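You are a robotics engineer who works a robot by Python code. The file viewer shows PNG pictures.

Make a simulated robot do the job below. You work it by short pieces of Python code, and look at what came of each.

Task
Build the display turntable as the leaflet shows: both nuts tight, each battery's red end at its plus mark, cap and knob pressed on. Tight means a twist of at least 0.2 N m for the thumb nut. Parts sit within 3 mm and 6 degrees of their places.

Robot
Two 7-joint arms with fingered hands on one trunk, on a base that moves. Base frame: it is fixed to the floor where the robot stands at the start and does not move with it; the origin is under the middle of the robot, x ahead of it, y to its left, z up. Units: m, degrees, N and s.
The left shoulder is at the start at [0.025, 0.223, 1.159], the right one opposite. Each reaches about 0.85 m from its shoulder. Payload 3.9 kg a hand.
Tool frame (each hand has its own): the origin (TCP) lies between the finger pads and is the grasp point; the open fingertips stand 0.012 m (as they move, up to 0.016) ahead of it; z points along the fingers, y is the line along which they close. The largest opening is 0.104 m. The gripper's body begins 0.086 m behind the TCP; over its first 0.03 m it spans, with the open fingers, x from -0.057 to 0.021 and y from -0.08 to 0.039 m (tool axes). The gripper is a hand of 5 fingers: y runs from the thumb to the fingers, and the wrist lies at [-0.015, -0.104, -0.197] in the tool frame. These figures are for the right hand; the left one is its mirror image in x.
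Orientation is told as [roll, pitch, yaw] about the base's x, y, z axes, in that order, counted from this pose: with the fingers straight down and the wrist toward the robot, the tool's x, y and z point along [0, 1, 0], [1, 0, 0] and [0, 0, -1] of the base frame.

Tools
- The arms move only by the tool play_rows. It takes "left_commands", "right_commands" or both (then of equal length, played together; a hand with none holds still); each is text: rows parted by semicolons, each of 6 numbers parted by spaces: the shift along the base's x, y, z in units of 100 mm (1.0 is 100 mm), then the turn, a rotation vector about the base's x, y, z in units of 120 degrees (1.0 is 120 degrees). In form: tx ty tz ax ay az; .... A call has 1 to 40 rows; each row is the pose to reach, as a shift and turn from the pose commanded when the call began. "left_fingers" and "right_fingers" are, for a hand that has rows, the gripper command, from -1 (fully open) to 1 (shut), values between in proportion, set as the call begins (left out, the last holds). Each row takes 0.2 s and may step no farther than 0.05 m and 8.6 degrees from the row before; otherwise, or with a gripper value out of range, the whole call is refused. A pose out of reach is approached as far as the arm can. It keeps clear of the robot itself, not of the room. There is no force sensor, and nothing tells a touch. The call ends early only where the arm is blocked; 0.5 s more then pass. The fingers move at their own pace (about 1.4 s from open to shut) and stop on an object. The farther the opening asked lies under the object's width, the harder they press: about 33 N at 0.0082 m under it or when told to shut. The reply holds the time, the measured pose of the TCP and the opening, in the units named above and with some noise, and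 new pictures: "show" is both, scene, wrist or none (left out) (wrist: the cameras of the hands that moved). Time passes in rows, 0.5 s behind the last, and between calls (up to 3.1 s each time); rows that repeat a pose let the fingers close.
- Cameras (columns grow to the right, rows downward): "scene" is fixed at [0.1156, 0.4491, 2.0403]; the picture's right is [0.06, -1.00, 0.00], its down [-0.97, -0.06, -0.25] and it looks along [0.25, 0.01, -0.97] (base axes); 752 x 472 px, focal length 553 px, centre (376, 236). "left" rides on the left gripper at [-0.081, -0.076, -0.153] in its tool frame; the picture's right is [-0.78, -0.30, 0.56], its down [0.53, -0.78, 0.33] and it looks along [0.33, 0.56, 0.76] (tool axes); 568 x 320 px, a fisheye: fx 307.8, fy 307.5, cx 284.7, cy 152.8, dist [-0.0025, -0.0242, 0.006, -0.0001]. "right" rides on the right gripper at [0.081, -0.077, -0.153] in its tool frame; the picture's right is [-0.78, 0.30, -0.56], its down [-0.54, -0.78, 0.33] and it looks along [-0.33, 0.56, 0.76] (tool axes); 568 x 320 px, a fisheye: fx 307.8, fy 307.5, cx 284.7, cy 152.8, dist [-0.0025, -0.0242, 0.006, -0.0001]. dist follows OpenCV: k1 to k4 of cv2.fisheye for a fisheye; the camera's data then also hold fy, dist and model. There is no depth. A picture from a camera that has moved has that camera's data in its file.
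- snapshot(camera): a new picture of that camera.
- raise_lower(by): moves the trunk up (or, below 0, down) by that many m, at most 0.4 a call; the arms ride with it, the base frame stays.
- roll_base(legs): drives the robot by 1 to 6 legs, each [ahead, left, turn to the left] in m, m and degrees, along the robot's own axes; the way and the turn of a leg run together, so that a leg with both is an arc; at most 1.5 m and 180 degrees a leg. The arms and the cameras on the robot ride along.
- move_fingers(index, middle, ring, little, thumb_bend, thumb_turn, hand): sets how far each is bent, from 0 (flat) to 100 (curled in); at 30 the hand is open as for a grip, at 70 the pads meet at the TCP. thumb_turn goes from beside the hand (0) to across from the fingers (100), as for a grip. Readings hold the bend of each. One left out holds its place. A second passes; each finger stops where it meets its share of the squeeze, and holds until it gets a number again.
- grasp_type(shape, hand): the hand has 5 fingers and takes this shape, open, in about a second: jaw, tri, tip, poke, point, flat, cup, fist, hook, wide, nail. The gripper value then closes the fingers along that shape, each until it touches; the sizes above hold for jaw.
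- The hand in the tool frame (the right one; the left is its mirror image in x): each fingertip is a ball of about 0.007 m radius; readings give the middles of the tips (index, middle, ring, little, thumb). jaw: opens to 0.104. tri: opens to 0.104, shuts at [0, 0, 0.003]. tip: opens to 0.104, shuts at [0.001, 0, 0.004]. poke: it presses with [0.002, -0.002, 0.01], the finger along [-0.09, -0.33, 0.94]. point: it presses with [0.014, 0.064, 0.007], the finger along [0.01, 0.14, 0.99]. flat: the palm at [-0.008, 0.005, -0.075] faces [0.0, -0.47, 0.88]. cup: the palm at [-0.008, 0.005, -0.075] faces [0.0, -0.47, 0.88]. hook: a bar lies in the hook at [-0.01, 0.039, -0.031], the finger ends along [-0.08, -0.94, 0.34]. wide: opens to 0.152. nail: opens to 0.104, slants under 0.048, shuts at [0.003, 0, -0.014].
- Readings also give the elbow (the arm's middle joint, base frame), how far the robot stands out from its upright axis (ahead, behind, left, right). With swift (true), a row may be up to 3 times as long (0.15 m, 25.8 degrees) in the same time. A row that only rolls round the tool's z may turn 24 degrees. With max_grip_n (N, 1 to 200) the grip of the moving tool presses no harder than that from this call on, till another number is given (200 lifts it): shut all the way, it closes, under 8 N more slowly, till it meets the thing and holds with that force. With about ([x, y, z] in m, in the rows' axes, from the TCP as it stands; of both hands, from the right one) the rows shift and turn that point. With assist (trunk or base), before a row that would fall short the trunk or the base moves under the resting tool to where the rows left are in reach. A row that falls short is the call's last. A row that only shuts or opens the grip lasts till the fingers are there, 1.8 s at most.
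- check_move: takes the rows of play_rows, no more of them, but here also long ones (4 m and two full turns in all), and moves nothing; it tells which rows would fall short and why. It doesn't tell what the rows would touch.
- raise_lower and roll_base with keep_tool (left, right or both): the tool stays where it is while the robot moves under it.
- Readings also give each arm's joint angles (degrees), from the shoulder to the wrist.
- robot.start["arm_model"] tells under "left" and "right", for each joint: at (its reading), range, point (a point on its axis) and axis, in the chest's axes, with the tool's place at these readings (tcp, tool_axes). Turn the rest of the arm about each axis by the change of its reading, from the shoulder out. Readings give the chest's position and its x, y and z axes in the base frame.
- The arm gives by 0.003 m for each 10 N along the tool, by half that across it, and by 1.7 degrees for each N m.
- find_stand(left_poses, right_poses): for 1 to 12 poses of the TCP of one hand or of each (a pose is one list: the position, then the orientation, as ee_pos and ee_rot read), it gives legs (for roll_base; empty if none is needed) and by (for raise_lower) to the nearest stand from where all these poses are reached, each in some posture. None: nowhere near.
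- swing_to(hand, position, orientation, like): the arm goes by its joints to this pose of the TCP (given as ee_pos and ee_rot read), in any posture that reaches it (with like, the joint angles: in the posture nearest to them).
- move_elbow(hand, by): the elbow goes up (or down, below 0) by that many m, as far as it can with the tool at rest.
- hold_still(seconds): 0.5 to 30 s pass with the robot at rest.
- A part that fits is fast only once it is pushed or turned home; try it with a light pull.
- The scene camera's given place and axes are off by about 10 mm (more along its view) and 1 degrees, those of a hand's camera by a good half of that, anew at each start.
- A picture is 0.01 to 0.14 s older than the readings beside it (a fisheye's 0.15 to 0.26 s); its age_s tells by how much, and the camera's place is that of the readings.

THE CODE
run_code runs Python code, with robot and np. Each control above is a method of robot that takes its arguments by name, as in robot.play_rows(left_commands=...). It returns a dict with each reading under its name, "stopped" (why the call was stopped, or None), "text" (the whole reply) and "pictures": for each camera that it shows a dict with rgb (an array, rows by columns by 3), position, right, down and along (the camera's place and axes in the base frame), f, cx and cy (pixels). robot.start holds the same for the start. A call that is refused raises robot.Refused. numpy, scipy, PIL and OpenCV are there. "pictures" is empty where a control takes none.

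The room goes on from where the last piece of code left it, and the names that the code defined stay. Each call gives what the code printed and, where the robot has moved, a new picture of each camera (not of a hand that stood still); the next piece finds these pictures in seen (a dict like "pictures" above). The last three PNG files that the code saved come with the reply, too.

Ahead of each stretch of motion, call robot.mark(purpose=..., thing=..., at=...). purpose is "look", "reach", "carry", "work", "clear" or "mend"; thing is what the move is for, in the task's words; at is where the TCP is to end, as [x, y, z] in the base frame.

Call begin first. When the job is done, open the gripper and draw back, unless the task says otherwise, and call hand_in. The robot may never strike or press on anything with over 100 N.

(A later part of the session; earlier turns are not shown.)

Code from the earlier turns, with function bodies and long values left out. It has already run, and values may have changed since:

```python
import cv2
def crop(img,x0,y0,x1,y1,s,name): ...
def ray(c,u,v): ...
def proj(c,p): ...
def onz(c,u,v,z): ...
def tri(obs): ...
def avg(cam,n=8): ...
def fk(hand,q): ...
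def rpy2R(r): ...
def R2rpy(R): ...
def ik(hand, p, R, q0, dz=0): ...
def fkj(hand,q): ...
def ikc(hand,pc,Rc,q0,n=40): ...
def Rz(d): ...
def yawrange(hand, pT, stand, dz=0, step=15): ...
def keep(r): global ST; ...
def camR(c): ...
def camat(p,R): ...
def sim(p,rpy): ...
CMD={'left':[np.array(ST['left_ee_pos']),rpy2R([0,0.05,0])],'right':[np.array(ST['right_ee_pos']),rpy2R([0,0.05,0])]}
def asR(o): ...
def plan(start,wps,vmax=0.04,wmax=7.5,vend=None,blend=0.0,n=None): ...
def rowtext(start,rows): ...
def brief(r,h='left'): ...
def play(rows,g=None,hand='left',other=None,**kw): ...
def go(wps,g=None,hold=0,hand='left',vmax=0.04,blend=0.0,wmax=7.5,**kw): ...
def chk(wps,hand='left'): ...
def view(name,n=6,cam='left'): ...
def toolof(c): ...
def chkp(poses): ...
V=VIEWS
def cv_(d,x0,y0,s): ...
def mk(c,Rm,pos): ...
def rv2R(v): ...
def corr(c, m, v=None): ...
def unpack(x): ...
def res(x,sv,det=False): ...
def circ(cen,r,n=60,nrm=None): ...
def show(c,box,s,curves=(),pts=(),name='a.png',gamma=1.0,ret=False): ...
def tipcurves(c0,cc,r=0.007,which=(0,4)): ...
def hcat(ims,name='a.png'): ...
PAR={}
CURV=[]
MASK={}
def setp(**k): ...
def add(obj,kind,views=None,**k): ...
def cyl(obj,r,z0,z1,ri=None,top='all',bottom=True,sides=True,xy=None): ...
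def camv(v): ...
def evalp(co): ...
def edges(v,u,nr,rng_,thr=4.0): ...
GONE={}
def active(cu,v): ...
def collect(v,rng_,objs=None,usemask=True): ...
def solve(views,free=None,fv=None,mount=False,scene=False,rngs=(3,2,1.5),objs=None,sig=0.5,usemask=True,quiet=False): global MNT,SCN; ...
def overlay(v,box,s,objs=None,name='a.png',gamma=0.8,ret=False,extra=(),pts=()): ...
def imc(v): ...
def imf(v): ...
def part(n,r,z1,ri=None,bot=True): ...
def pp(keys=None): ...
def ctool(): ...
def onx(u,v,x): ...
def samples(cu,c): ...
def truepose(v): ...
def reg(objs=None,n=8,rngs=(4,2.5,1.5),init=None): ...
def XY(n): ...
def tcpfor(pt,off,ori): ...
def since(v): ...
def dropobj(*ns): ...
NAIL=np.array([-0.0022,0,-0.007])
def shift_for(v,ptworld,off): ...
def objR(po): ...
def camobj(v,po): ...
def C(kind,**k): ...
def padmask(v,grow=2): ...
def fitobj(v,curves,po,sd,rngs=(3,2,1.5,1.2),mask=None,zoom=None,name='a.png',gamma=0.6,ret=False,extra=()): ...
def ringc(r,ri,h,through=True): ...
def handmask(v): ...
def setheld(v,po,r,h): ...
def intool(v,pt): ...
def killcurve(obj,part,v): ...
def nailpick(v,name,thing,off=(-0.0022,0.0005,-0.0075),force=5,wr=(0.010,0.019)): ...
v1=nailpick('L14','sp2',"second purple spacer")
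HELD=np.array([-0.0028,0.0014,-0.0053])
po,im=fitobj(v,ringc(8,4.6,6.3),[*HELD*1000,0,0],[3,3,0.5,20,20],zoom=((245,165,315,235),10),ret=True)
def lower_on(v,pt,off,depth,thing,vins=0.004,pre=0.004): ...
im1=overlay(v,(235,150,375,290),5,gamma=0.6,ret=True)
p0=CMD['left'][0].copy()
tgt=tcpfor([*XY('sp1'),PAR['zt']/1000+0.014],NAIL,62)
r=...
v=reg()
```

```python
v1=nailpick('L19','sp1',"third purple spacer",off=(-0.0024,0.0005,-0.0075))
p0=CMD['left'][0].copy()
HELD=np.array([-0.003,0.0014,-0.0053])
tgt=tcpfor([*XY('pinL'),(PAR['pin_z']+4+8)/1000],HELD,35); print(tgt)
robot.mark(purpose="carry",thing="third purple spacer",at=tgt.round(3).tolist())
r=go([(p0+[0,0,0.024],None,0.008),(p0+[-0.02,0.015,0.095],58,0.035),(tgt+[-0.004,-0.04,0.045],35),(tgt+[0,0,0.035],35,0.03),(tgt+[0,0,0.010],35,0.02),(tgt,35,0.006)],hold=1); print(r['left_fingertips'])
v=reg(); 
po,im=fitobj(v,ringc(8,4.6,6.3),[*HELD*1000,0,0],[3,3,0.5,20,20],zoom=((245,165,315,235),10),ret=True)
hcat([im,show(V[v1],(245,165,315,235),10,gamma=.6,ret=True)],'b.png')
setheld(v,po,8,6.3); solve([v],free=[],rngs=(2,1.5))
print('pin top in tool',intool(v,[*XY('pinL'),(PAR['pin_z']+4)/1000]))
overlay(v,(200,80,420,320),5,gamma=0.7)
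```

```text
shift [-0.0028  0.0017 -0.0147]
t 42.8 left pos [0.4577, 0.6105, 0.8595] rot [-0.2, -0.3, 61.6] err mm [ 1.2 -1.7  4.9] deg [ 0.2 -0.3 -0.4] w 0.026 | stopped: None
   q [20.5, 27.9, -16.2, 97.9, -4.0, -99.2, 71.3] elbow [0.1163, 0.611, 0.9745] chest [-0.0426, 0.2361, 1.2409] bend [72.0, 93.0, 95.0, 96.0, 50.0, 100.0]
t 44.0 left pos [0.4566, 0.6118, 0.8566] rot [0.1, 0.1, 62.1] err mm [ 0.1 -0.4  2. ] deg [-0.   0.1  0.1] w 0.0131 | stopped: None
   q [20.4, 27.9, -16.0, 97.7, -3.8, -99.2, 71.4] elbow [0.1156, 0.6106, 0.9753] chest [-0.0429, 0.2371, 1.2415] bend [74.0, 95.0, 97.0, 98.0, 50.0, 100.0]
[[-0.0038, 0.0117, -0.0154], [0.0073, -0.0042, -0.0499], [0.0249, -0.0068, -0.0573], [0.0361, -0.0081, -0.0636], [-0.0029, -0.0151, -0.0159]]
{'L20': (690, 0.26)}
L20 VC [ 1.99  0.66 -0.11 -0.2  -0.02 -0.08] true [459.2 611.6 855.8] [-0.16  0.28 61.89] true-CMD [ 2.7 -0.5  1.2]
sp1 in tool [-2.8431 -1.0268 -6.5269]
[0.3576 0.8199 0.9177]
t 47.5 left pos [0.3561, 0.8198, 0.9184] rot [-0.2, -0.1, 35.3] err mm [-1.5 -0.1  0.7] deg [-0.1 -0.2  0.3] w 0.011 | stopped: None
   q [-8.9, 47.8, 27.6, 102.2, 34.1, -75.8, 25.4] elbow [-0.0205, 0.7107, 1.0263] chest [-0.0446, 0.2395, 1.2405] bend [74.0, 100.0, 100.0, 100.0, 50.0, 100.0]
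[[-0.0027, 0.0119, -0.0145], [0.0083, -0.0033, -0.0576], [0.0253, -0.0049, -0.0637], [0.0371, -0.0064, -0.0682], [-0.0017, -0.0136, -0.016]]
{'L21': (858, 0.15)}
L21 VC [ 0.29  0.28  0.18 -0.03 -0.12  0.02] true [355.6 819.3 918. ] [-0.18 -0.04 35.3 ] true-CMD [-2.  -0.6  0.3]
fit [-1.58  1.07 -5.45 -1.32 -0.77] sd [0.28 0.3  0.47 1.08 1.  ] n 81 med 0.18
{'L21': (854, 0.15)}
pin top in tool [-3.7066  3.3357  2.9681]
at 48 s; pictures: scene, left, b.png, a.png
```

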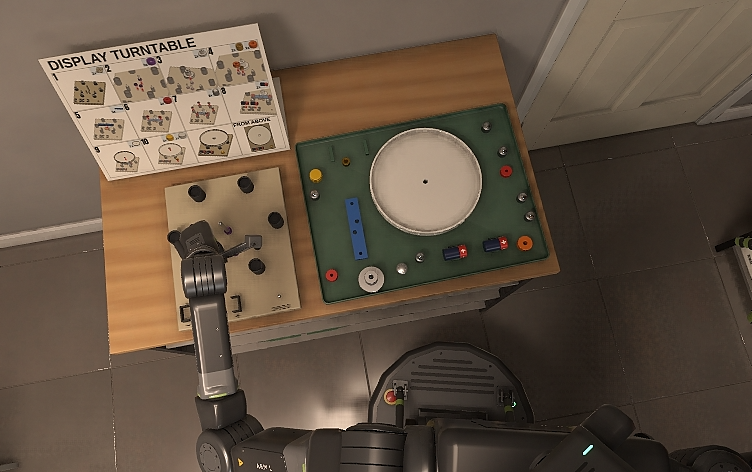

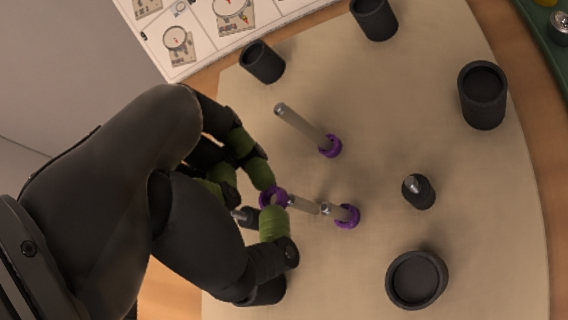

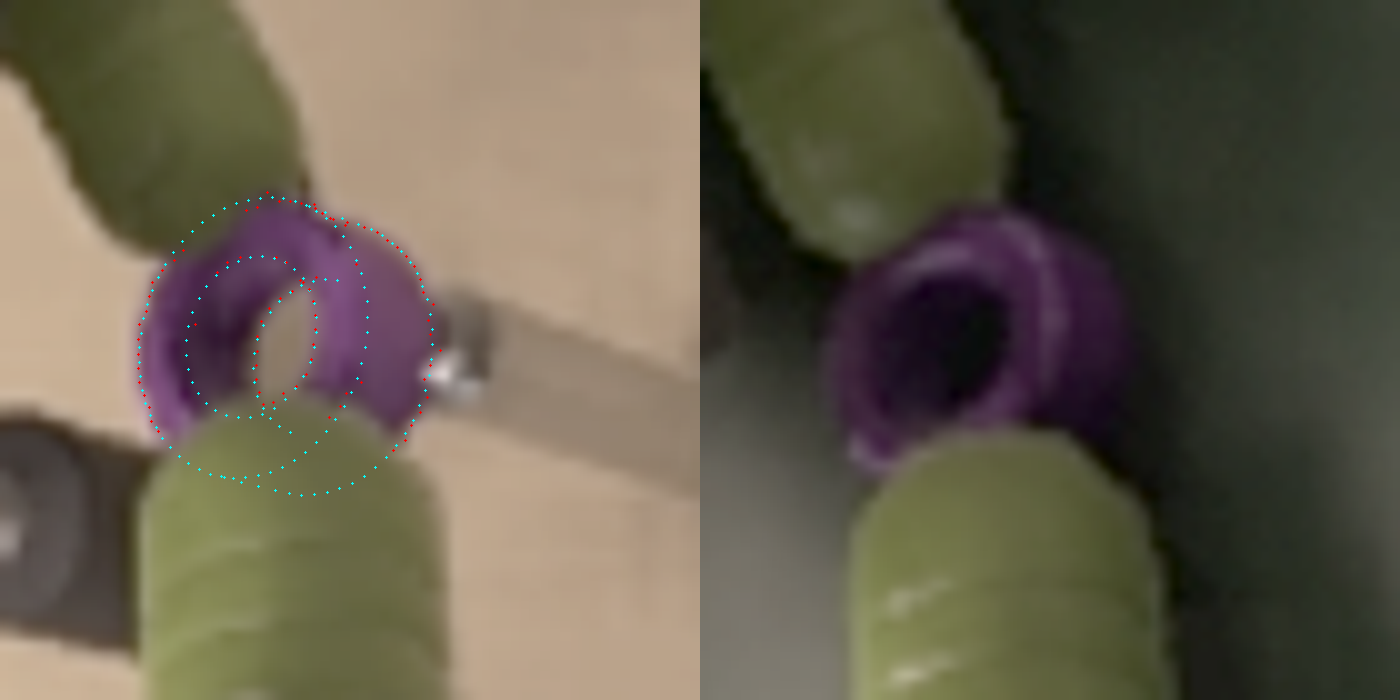

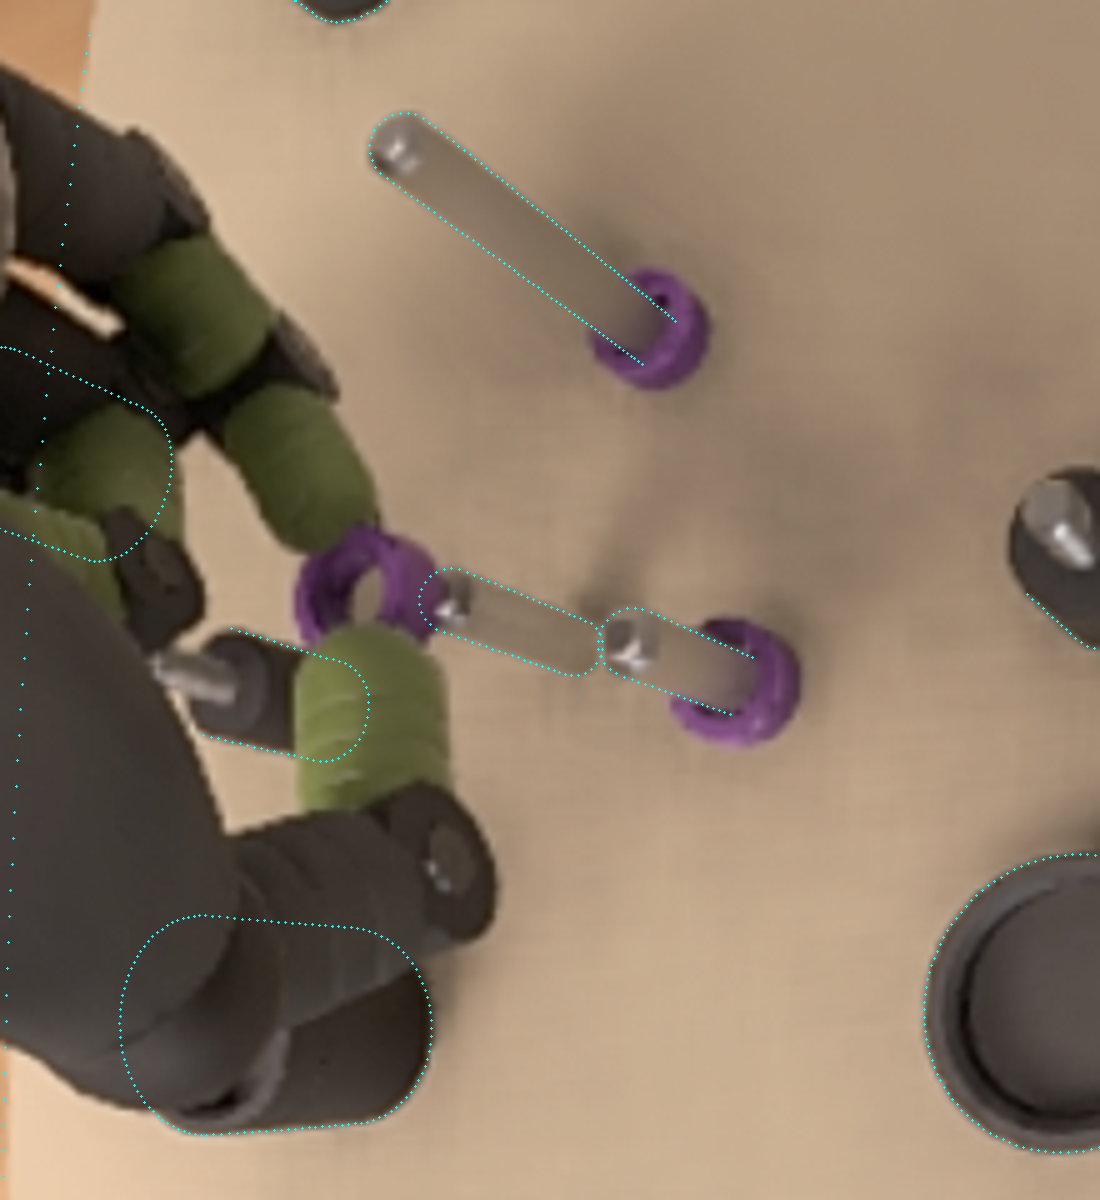

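```python
v=lower_on('L21',[*XY('pinL'),(PAR['pin_z']+4)/1000],[-1.5,1.15,-5.3],0.009,"third purple spacer")
hcat([overlay(v,(235,150,335,250),7,gamma=0.6,ret=True),show(V[v],(235,150,335,250),7,gamma=.6,ret=True)])
```

```text
shift [ 0.0031 -0.0006 -0.0083]
t 49.2 left pos [0.3587, 0.8184, 0.9012] rot [-0.2, -0.2, 35.3] err mm [-1.9 -0.9  0.7] deg [-0.  -0.3  0.3] w 0.0111 | stopped: None
   q [-8.3, 46.6, 25.8, 100.3, 32.6, -73.3, 25.3] elbow [-0.0153, 0.7053, 1.022] chest [-0.0451, 0.2381, 1.2409] bend [74.0, 100.0, 100.0, 100.0, 50.0, 100.0]
[[-0.0027, 0.0119, -0.0145], [0.0083, -0.0033, -0.0576], [0.0253, -0.0049, -0.0637], [0.0371, -0.0064, -0.0682], [-0.0022, -0.0154, -0.0143]]
{'L22': (863, 0.15)}
L22 VC [ 1.16  1.22  0.4  -0.02 -0.05  0.03] true [360.1 819.5 900.4] [-0.15 -0.03 35.33] true-CMD [-0.5  0.2 -0.1]
target in tool [ -1.2822  -0.469  -14.6684]
at 49 s; pictures: scene, left, a.png
```

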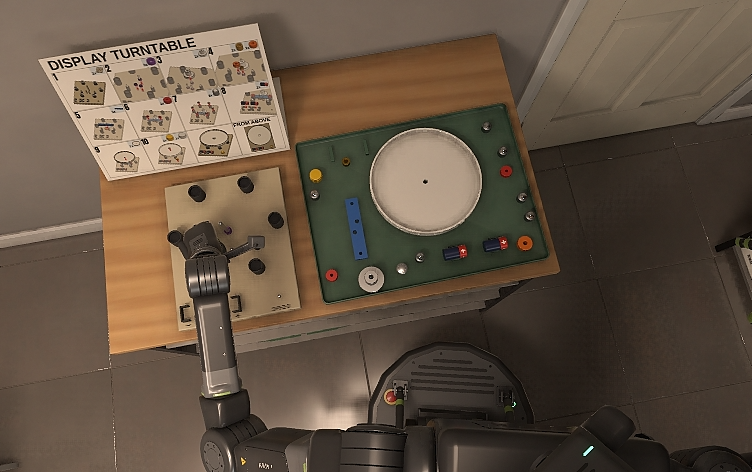

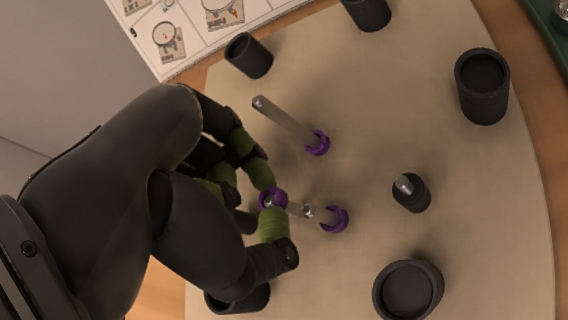

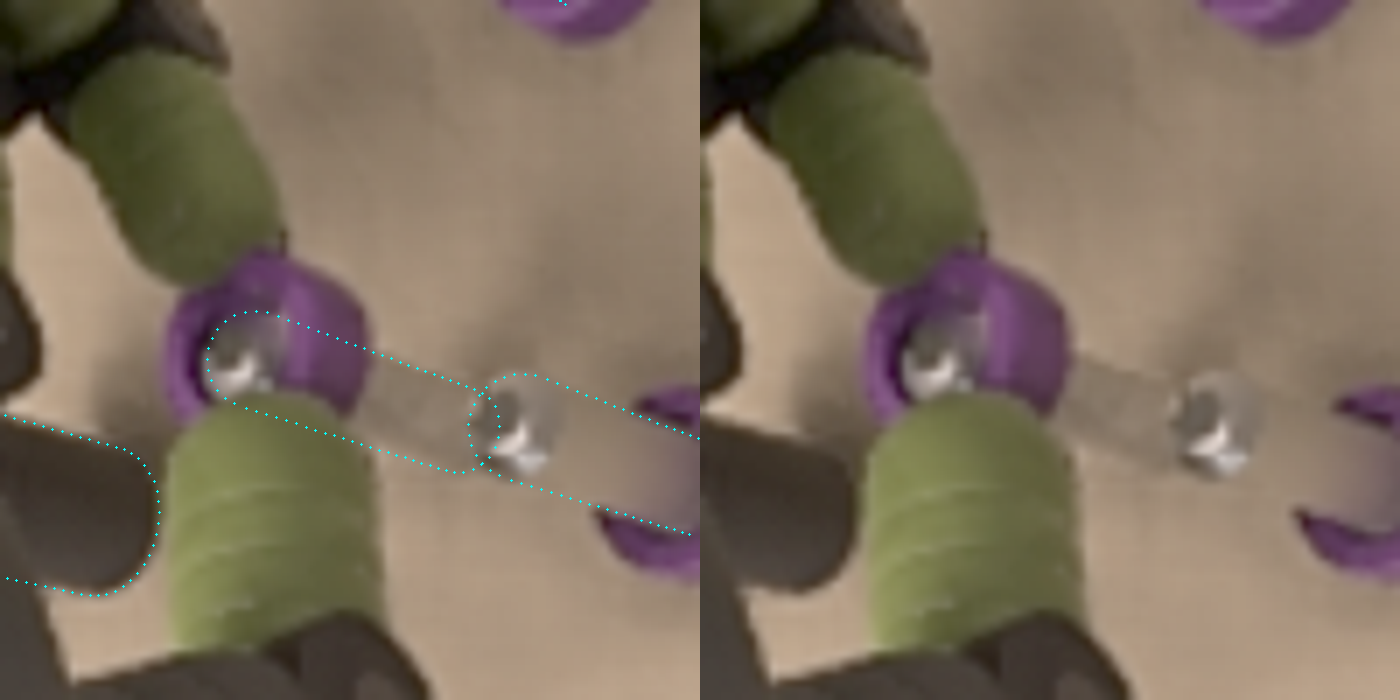

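```python
robot.mark(purpose="clear",thing="third purple spacer",at=(CMD['left'][0]+[0,0,0.06]).round(3).tolist())
r=play([tuple(CMD['left'])],g=0.48)
v=reg(); killcurve('pinL','near',v)
p0=CMD['left'][0].copy()
print(chkp([([*XY('wheel'),0.96],-30),([*XY('wheel'),0.885],-30)]))
robot.mark(purpose="reach",thing="white wheel",at=[0.345,0.70,0.975])
r=go([(p0+[0,0,0.05],None,0.025),([0.345,0.70,0.975],15)])
r=keep(robot.grasp_type(shape='tri',hand='left')); brief(r); print(r['left_fingertips'])
v=reg(); 
V['S4']=avg('scene',6)
hcat([overlay('L23',(235,100,415,280),4,gamma=0.6,ret=True),show(V['S4'],(195,200,275,280),8,ret=True)])
```

```text
t 50.8 left pos [0.3618, 0.8201, 0.9014] rot [-0.2, -0.1, 35.3] err mm [1.2 0.8 0.9] deg [-0.1 -0.2  0.3] w 0.027 | stopped: None
   q [-8.2, 46.6, 25.7, 100.2, 32.6, -73.3, 25.3] elbow [-0.0146, 0.7073, 1.0199] chest [-0.0438, 0.2387, 1.2418] bend [71.0, 93.0, 95.0, 97.0, 50.0, 100.0]
{'L23': (871, 0.16)}
L23 VC [ 1.64  0.83  0.28  0.05 -0.11 -0.04] true [361.3 819.7 899.5] [-0.15 -0.09 35.33] true-CMD [ 0.6  0.4 -1. ]
every row is in reach
t 52.6 left pos [0.3457, 0.6979, 0.9764] rot [0.1, -0.2, 15.0] err mm [ 0.7 -2.1  1.4] deg [ 0.1 -0.2  0. ] w 0.027 | stopped: None
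   q [-11.3, 49.9, 27.3, 122.5, 44.4, -84.4, 22.4] elbow [-0.0283, 0.718, 1.0378] chest [-0.0439, 0.2384, 1.2423] bend [71.0, 93.0, 95.0, 96.0, 50.0, 100.0]
t 53.5 left pos [0.3459, 0.6988, 0.9769] rot [-0.1, -0.2, 15.1] err mm [ 0.9 -1.2  1.9] deg [-0.  -0.2  0.1] w 0.0966 | stopped: None
   q [-11.3, 49.9, 27.3, 122.4, 44.5, -84.3, 22.4] elbow [-0.0283, 0.718, 1.0378] chest [-0.044, 0.2385, 1.2423] bend [31.0, 32.0, 95.0, 96.0, 35.0, 98.0]
[[-0.0081, 0.057, 0.0036], [0.0087, 0.0564, 0.0047], [0.025, -0.0065, -0.0555], [0.0362, -0.0078, -0.0626], [-0.0015, -0.058, 0.0019]]
{'L24': (758, 0.13)}
L24 VC [ 0.35  1.47  0.03 -0.04  0.03  0.07] true [345.6 698.6 975. ] [-0.1   0.   15.15] true-CMD [ 0.6 -1.4 -0. ]
at 54 s; pictures: scene, left, a.png
```

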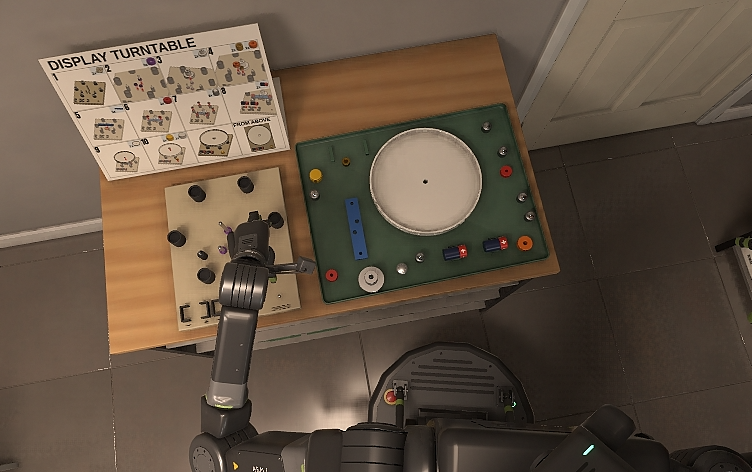

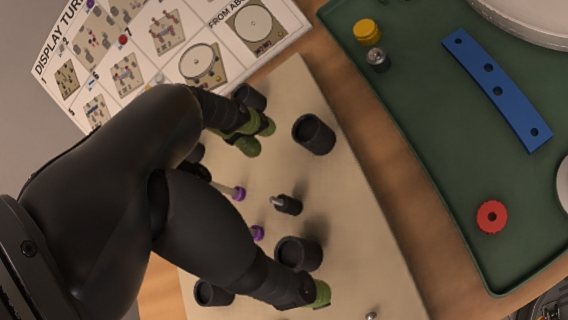

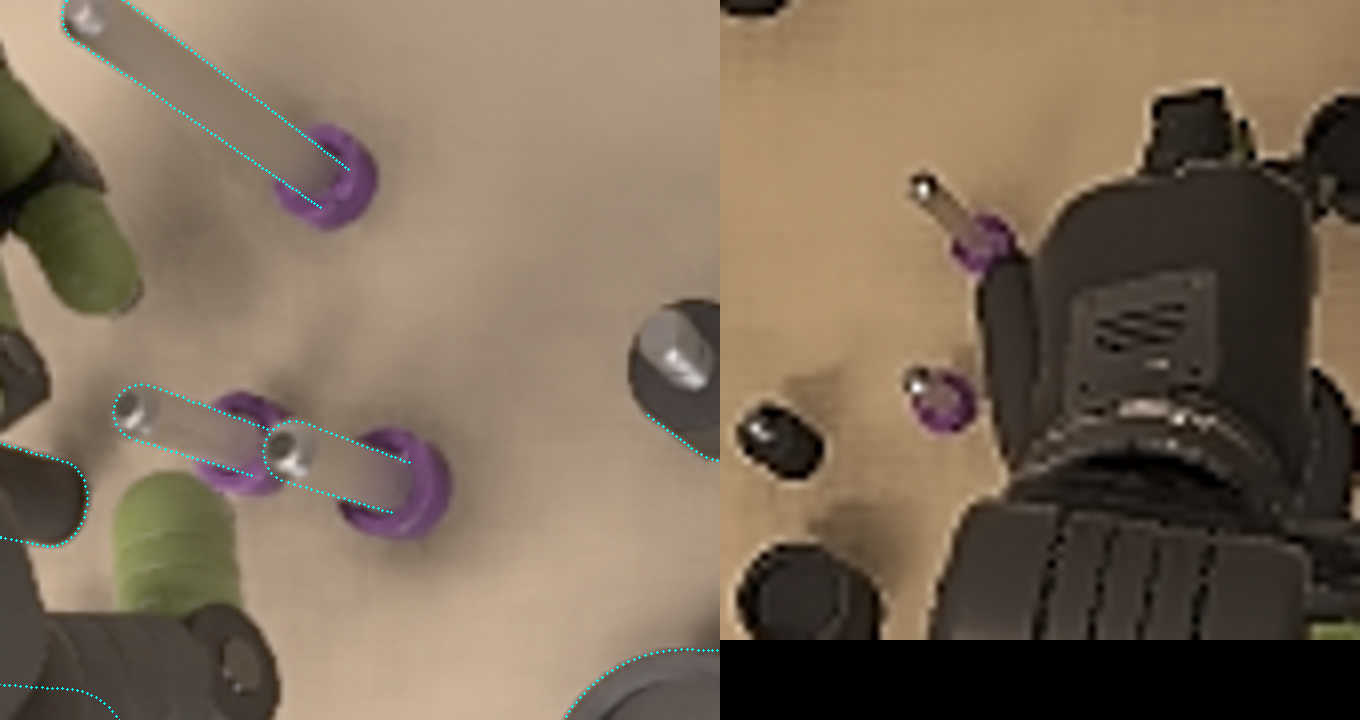

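```python
TRI=np.array([-0.0003,0,0.003])
tgt=tcpfor([*XY('wheel'),0.913],TRI,-35)
wps=[([0.335,0.57,0.96],-25),(tgt+[0,0,0.015],-35,0.03),(tgt,-35,0.01)]
chk(wps)
robot.mark(purpose="reach",thing="white wheel",at=tgt.round(3).tolist())
r=go(wps,g=0.1,hold=1); print(r['left_fingertips'])
v=reg(); print('wheel top in tool',intool(v,[*XY('wheel'),PAR['hub_z']/1000]))
overlay(v,(200,60,480,320),4.5,gamma=0.8)
```

```text
12 ['every row is in reach', 'left fingertips at the last pose, as now bent (base frame): [[0.358, 0.455, 0.913], [0.371, 0.467, 0.913], [0.327, 0.517, 0.972], [0.332, 0.527, 0.979], [0.27, 0.527, 0.915]]']
t 56.3 left pos [0.3194, 0.4931, 0.9172] rot [0.1, -0.1, -34.9] err mm [ 1.4 -0.6  1.2] deg [ 0.  -0.1  0.1] w 0.0465 | stopped: None
   q [-6.4, 48.4, -0.9, 131.5, 53.6, -72.9, -2.6] elbow [-0.0106, 0.7048, 1.0205] chest [-0.0441, 0.2372, 1.2405] bend [52.0, 52.0, 95.0, 96.0, 52.0, 100.0]
[[-0.009, 0.0298, 0.0042], [0.0082, 0.0297, 0.0033], [0.0251, -0.0074, -0.0559], [0.0358, -0.0083, -0.0611], [0.0002, -0.0308, 0.0029]]
{'L25': (184, 0.23)}
L25 VC [ 0.32  0.22  0.16  0.13 -0.04 -0.04] true [318.5 493.  916.8] [  0.21   0.04 -34.99] true-CMD [ 0.5 -0.6  0.8]
wheel top in tool [-0.1072 -0.7244 13.7122]
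at 56 s; pictures: scene, left, a.png
```

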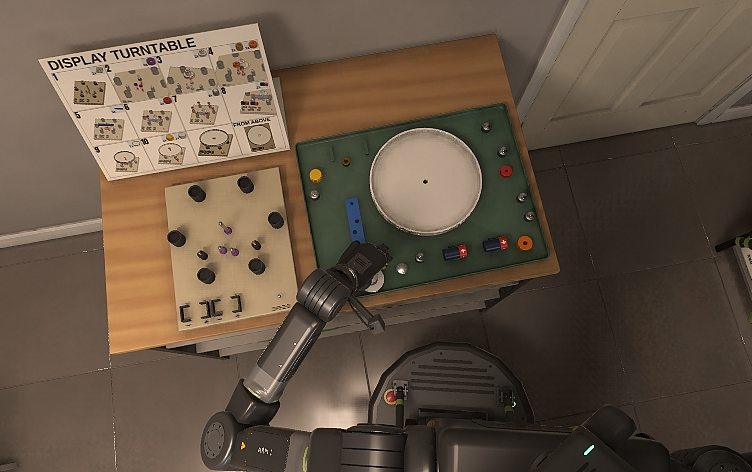

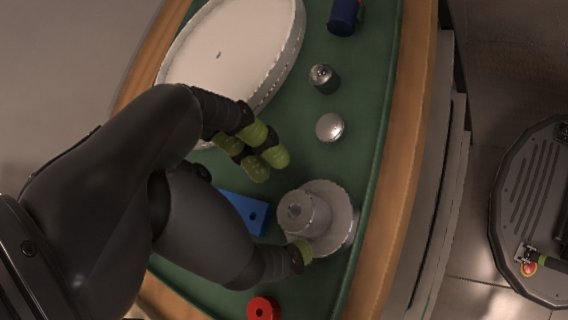

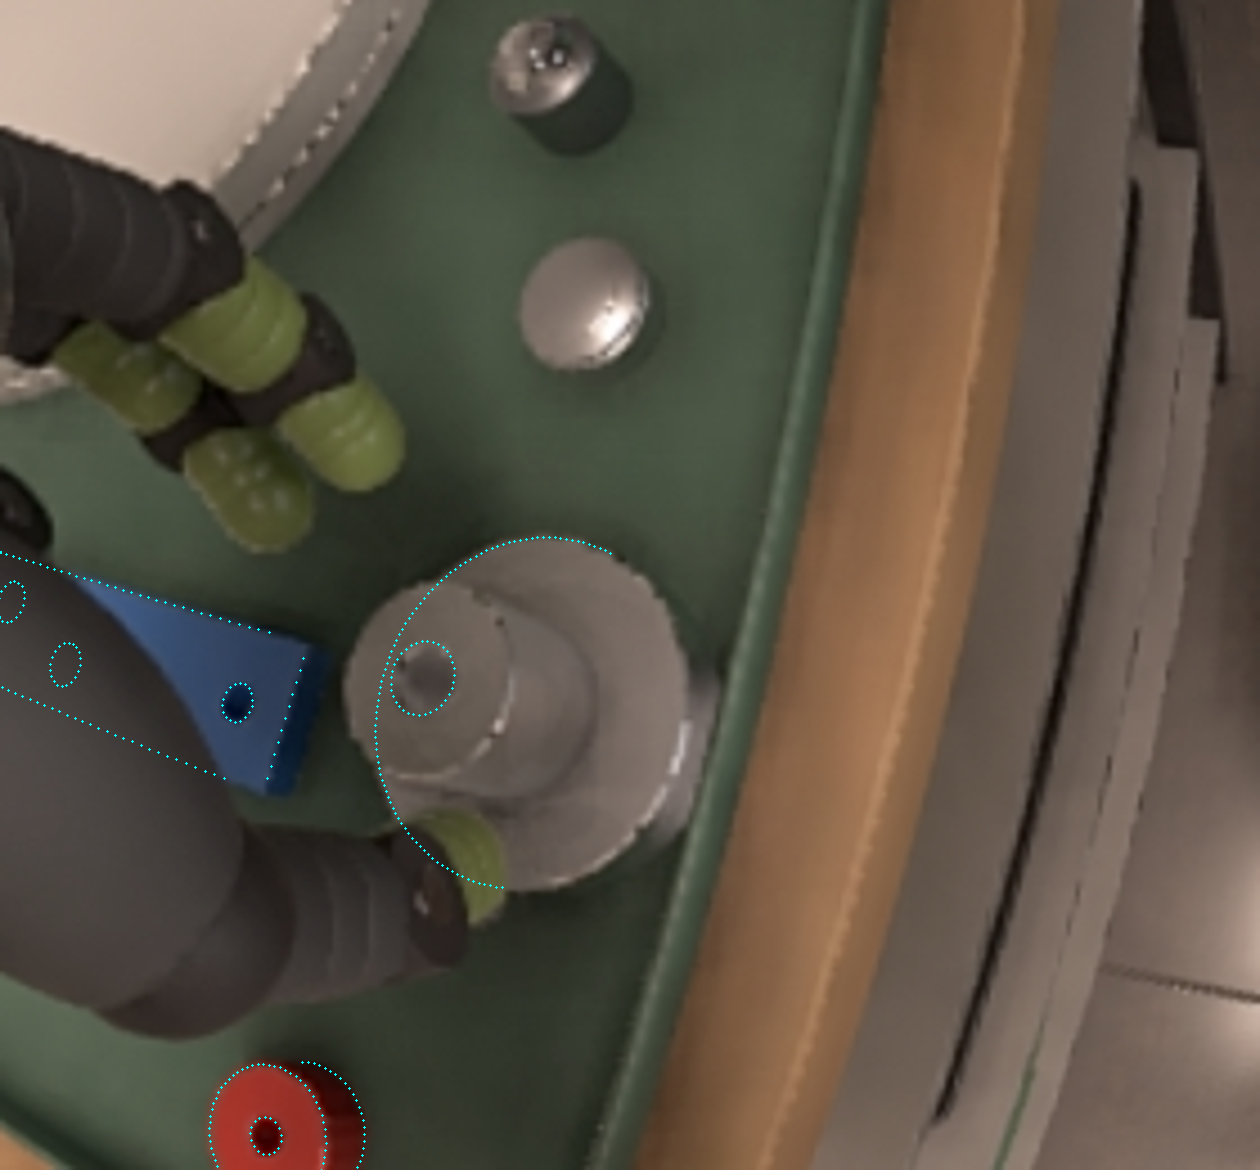

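```python
setp(hub_r=13.3)
add('wheel','circle',x='wheel_x',y='wheel_y',z='wh_z',r='wh_r',part='near',views=['L25'],sr=.6); add('wheel','circle',x='wheel_x',y='wheel_y',z='hub_z',r='hub_r',part='all',views=['L25','L6','L5'],sr=.7)
add('wheel','circle',x='wheel_x',y='wheel_y',z='wh_z',r='hub_r',part='near',views=['L25'],sr=.7,thr=2)
solve(['L5','L6','L25','L1','S2'],free=['wheel_x','wheel_y','wh_z','wh_r','hub_z','hub_r','hub_ri'],fv=['L25'],rngs=(2,1.5)); pp(['wh','hub'])
im0=overlay('L25',(260,160,380,280),5.5,gamma=0.8,ret=True)
d=shift_for('L25',[*XY('wheel'),PAR['hub_z']/1000],[-0.0003,0.0005,-0.009]); print(d)
p0=CMD['left'][0].copy()
robot.mark(purpose="reach",thing="white wheel",at=(p0+d).round(3).tolist())
r=go([(p0+d,None,0.012)])
r=play([tuple(CMD['left'])],g=1,max_grip_n=12); print(r['left_fingertips'])
GONE['wheel']=len(V); v=reg(); print('wheel bottom in tool',intool(v,[*XY('wheel'),PAR['zt']/1000]))
H_w=PAR['hub_z']-PAR['zt']; h_w=PAR['wh_z']-PAR['zt']; print(H_w,h_w)
wheelc=[C('circle',z=h_w,r=PAR['wh_r'],part='all'),C('circle',z=0,r=PAR['wh_r'],part='near',w=.5),C('circle',z=H_w,r=PAR['hub_r'],part='all',sr=.7),C('circle',z=H_w,r=PAR['hub_ri'],part='all',sr=.7),C('circle',z=h_w,r=PAR['hub_r'],part='near',sr=.7,thr=2,w=.5)]
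def handonly(v):
    return padmask(v)|_hm0(v)
def _hm0(v):
    mm=np.zeros((320,568),np.uint8); cv2.fillPoly(mm,[np.array([(0,190),(20,190),(60,155),(150,80),(195,80),(250,105),(235,200),(258,232),(298,228),(304,262),(215,305),(150,260),(130,320),(0,320)],np.int32)],1); return mm
po,im=fitobj(v,wheelc,[*intool(v,[*XY('wheel'),PAR['zt']/1000]),0,0],[3,3,0.5,5,5],mask=handonly(v),zoom=((240,140,360,280),5.5),ret=True,gamma=.8)
hcat([im0,im])
```

```text
{'L5': (1061, 0.16), 'L6': (795, 0.14), 'L25': (357, 0.27), 'L1': (680, 0.16), 'S2': (321, 0.12)}
wh_r=27.8 wh_z=874.4 hub_r=13.4 hub_ri=5.2 hub_z=902.7 wheel_x=317.9 wheel_y=493.4
[-0.0012  0.001  -0.0226]
t 57.5 left pos [0.3166, 0.4946, 0.8943] rot [0.1, -0.1, -34.9] err mm [-0.3 -0.1  0.9] deg [ 0.  -0.1  0.1] w 0.0465 | stopped: None
   q [-9.1, 47.3, -1.8, 129.5, 51.5, -69.4, -4.8] elbow [-0.0211, 0.7017, 1.0172] chest [-0.0441, 0.2371, 1.2405] bend [52.0, 52.0, 95.0, 96.0, 52.0, 100.0]
t 59.0 left pos [0.3166, 0.4948, 0.8942] rot [0.1, -0.1, -34.9] err mm [-0.3  0.1  0.8] deg [ 0.  -0.1  0.1] w 0.022 | stopped: None
   q [-9.1, 47.3, -1.8, 129.6, 51.5, -69.5, -4.8] elbow [-0.0211, 0.7017, 1.0172] chest [-0.0441, 0.2373, 1.2405] bend [62.0, 63.0, 97.0, 98.0, 61.0, 100.0]
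[[-0.0091, 0.0166, 0.0036], [0.0088, 0.0154, 0.0032], [0.0252, -0.0065, -0.058], [0.0366, -0.0079, -0.0645], [-0.001, -0.0192, 0.0031]]
{'L26': (80, 0.18)}
L26 VC [ 0.3   0.83  0.12 -0.02  0.    0.03] true [316.3 494.6 892.3] [  0.06   0.09 -34.97] true-CMD [-0.6 -0.1 -1.1]
wheel bottom in tool [-0.0383  2.006  29.99  ]
40.4167570607666 12.051712569857273
fit [-0.69  1.25 28.59 -0.29  0.1 ] sd [0.12 0.12 0.2  0.16 0.19] n 260 med 0.29
at 59 s; pictures: scene, left, a.png
```

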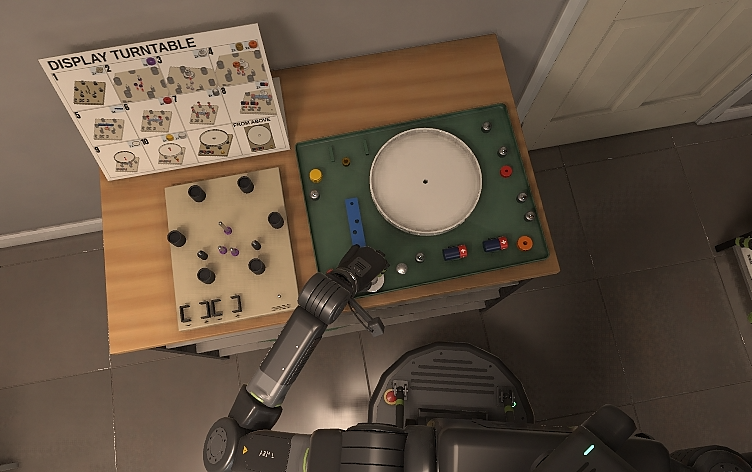

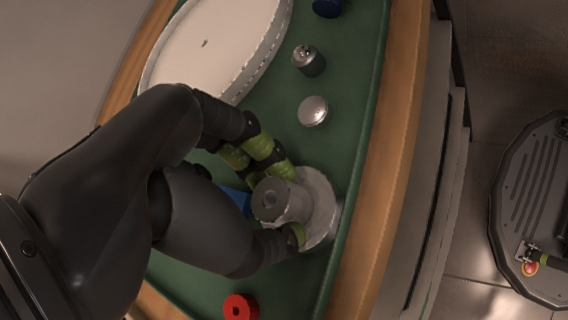

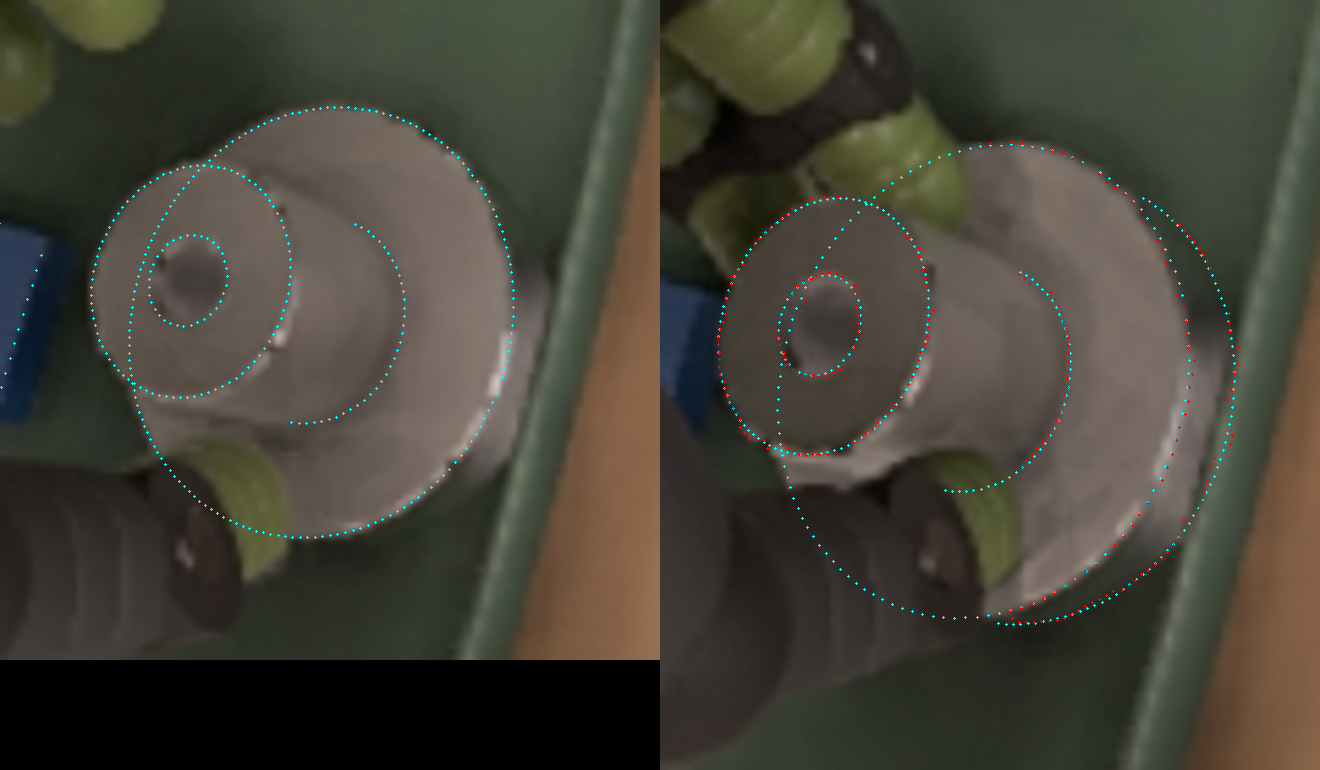

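```python
p0=CMD['left'][0].copy()
HELD=np.array([-0.0004,0.0016,0.0293])
tgt=tcpfor([*XY('shaft'),(PAR['shaft_z']+4+7)/1000],HELD,-25); print(tgt)
wps=[(p0+[0.002,0,0.03],None,0.02),(p0+[0.03,0.04,0.085],-35),(tgt+[-0.005,-0.035,0.012],-25),(tgt+[0,0,0.008],-25,0.02),(tgt,-25,0.006)]
chk(wps)
robot.mark(purpose="carry",thing="white wheel",at=tgt.round(3).tolist())
r=go(wps,hold=1); print(r['left_fingertips'])
v=reg()
po,im=fitobj(v,wheelc,[*HELD*1000,0,0],[3,3,1,5,5],mask=handonly(v),zoom=((240,140,360,280),5.5),ret=True,gamma=.8)
setheld(v,po,28,20); MASK[v]=handmask(v)|handonly(v); solve([v],free=[],rngs=(2,1.5))
print('shaft top in tool',intool(v,[*XY('shaft'),(PAR['shaft_z']+4)/1000]))
hcat([overlay(v,(240,60,480,320),3.2,gamma=0.8,ret=True),im])
```

```text
[0.4037 0.8149 0.9833]
15 ['every row is in reach', 'left fingertips at the last pose, as now bent (base frame): [[0.415, 0.799, 0.98], [0.422, 0.815, 0.981], [0.408, 0.84, 1.042], [0.411, 0.85, 1.048], [0.386, 0.822, 0.981]]']
t 62.8 left pos [0.4043, 0.8145, 0.9834] rot [-0.1, -0.2, -24.9] err mm [ 0.6 -0.4  0.1] deg [-0.2 -0.1  0.1] w 0.0202 | stopped: None
   q [12.4, 64.3, 12.3, 75.4, 83.5, -78.6, -43.1] elbow [0.0444, 0.7576, 1.1088] chest [-0.0447, 0.2391, 1.2401] bend [62.0, 64.0, 100.0, 100.0, 62.0, 100.0]
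[[-0.0091, 0.0166, 0.0036], [0.0088, 0.0154, 0.0032], [0.0259, -0.0048, -0.0647], [0.0373, -0.005, -0.0698], [-0.0003, -0.0184, 0.0031]]
{'L27': (696, 0.2)}
L27 VC [-0.4   2.22 -0.09  0.    0.06  0.15] true [403.2 816.3 982.7] [ -0.16   0.12 -24.84] true-CMD [-0.6  1.3 -0.6]
fit [ 0.56  1.27 29.24  1.29  2.13] sd [0.1  0.14 0.21 0.16 0.19] n 226 med 0.27
{'L27': (653, 0.18)}
shaft top in tool [-1.2759  2.7448 35.6864]
at 63 s; pictures: scene, left, a.png
```

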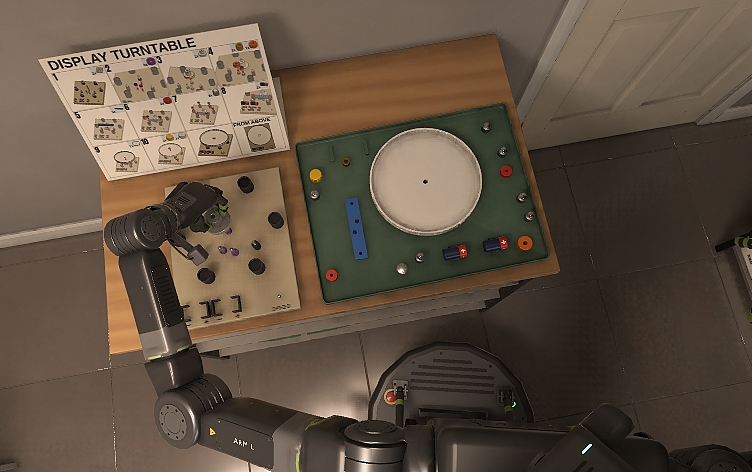

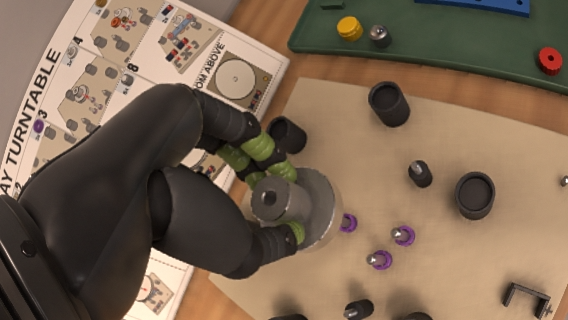

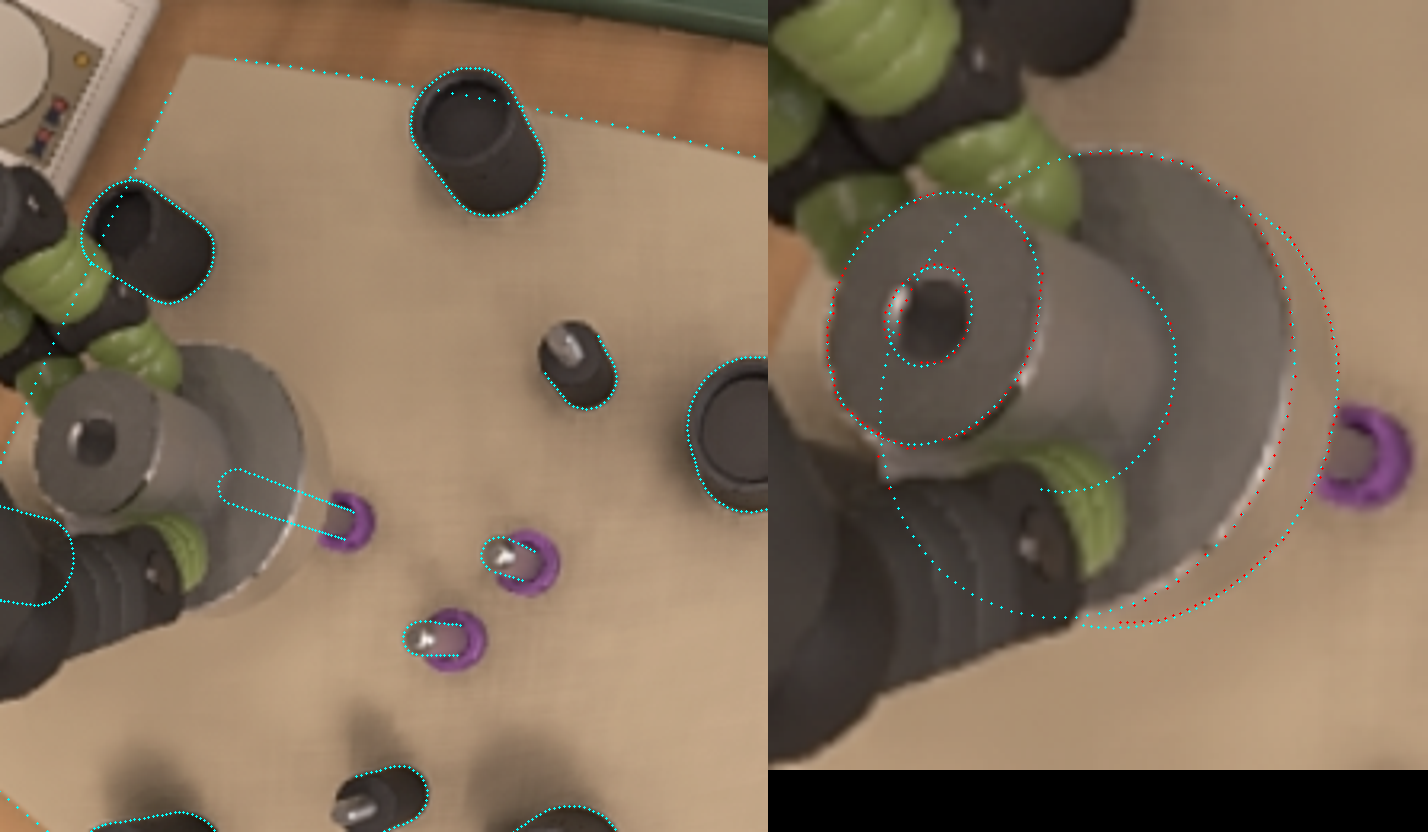

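```python
def aligned(v,po,pt,level=1.0,dyaw=0):
    """commanded pose that puts the held object's origin at pt with its axis upright"""
    p,R=truepose(v); ax=R@objR(po)[:,2]; k=np.cross(ax,[0,0,1.]); 
    Q=Rz(dyaw)@rv2R(k/np.linalg.norm(k)*np.arcsin(np.linalg.norm(k))*level)
    pn=np.array(pt)-Q@R@(np.array(po[:3])/1000)
    return V[v]['cmd'][0]+(pn-p), Q@V[v]['cmd'][1]
top=np.array([*XY('shaft'),(PAR['shaft_z']+4)/1000])
pA,RA=aligned('L27',po,top); print((pA-CMD['left'][0])*1000,R2rpy(RA))
robot.mark(purpose="carry",thing="white wheel",at=(pA-[0,0,0.061]).round(3).tolist())
r=go([(pA+[0,0,0.004],RA,0.003),(pA-[0,0,0.006],RA,0.004),(pA-[0,0,0.028],RA,0.008)],hold=1); print(r['left_fingertips'])
v=reg()
po2,im=fitobj(v,wheelc,po,[3,3,2,5,5],mask=handonly(v),zoom=((240,140,360,280),5.5),ret=True,gamma=.8)
setheld(v,po2,28,20); MASK[v]=handmask(v)|handonly(v); solve([v],free=[],rngs=(2,1.5))
def objworld(v,po):
    p,R=truepose(v); return (p+R@(np.array(po[:3])/1000))*1000, np.degrees(R@objR(po)[:,2])[:2]
print(objworld(v,po2),top*1000)
hcat([overlay(v,(240,60,480,320),3.2,gamma=0.8,ret=True),im])
```

```text
[ 0.3147 -1.0845 -6.4886] [ -1.9645  -1.415  -24.9757]
t 64.8 left pos [0.4028, 0.8124, 0.9493] rot [-2.0, -1.1, -24.8] err mm [-1.2 -1.4  0.5] deg [0.1 0.3 0.2] w 0.0202 | stopped: None
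   q [11.1, 61.3, 12.4, 72.5, 83.8, -76.6, -46.4] elbow [0.0464, 0.7504, 1.0928] chest [-0.0447, 0.2391, 1.2401] bend [62.0, 63.0, 100.0, 100.0, 62.0, 100.0]
[[-0.0091, 0.0166, 0.0036], [0.0088, 0.0154, 0.0032], [0.0246, -0.004, -0.0649], [0.0373, -0.005, -0.0698], [-0.0003, -0.0184, 0.0031]]
{'L28': (639, 0.19)}
L28 VC [-0.36  2.36  3.13 -0.02  0.11  0.1 ] true [402.5 815.1 950.1] [ -2.05  -0.95 -24.83] true-CMD [-1.6  1.3  1.3]
fit [ 0.55  1.29 29.54  1.35  1.27] sd [0.11 0.14 0.21 0.15 0.17] n 198 med 0.21
{'L28': (625, 0.19)}
(array([403.8561, 813.912 , 920.5892]), array([0.6892, 0.5457])) [405.0155 813.8931 947.0228]
at 65 s; pictures: scene, left, a.png
```

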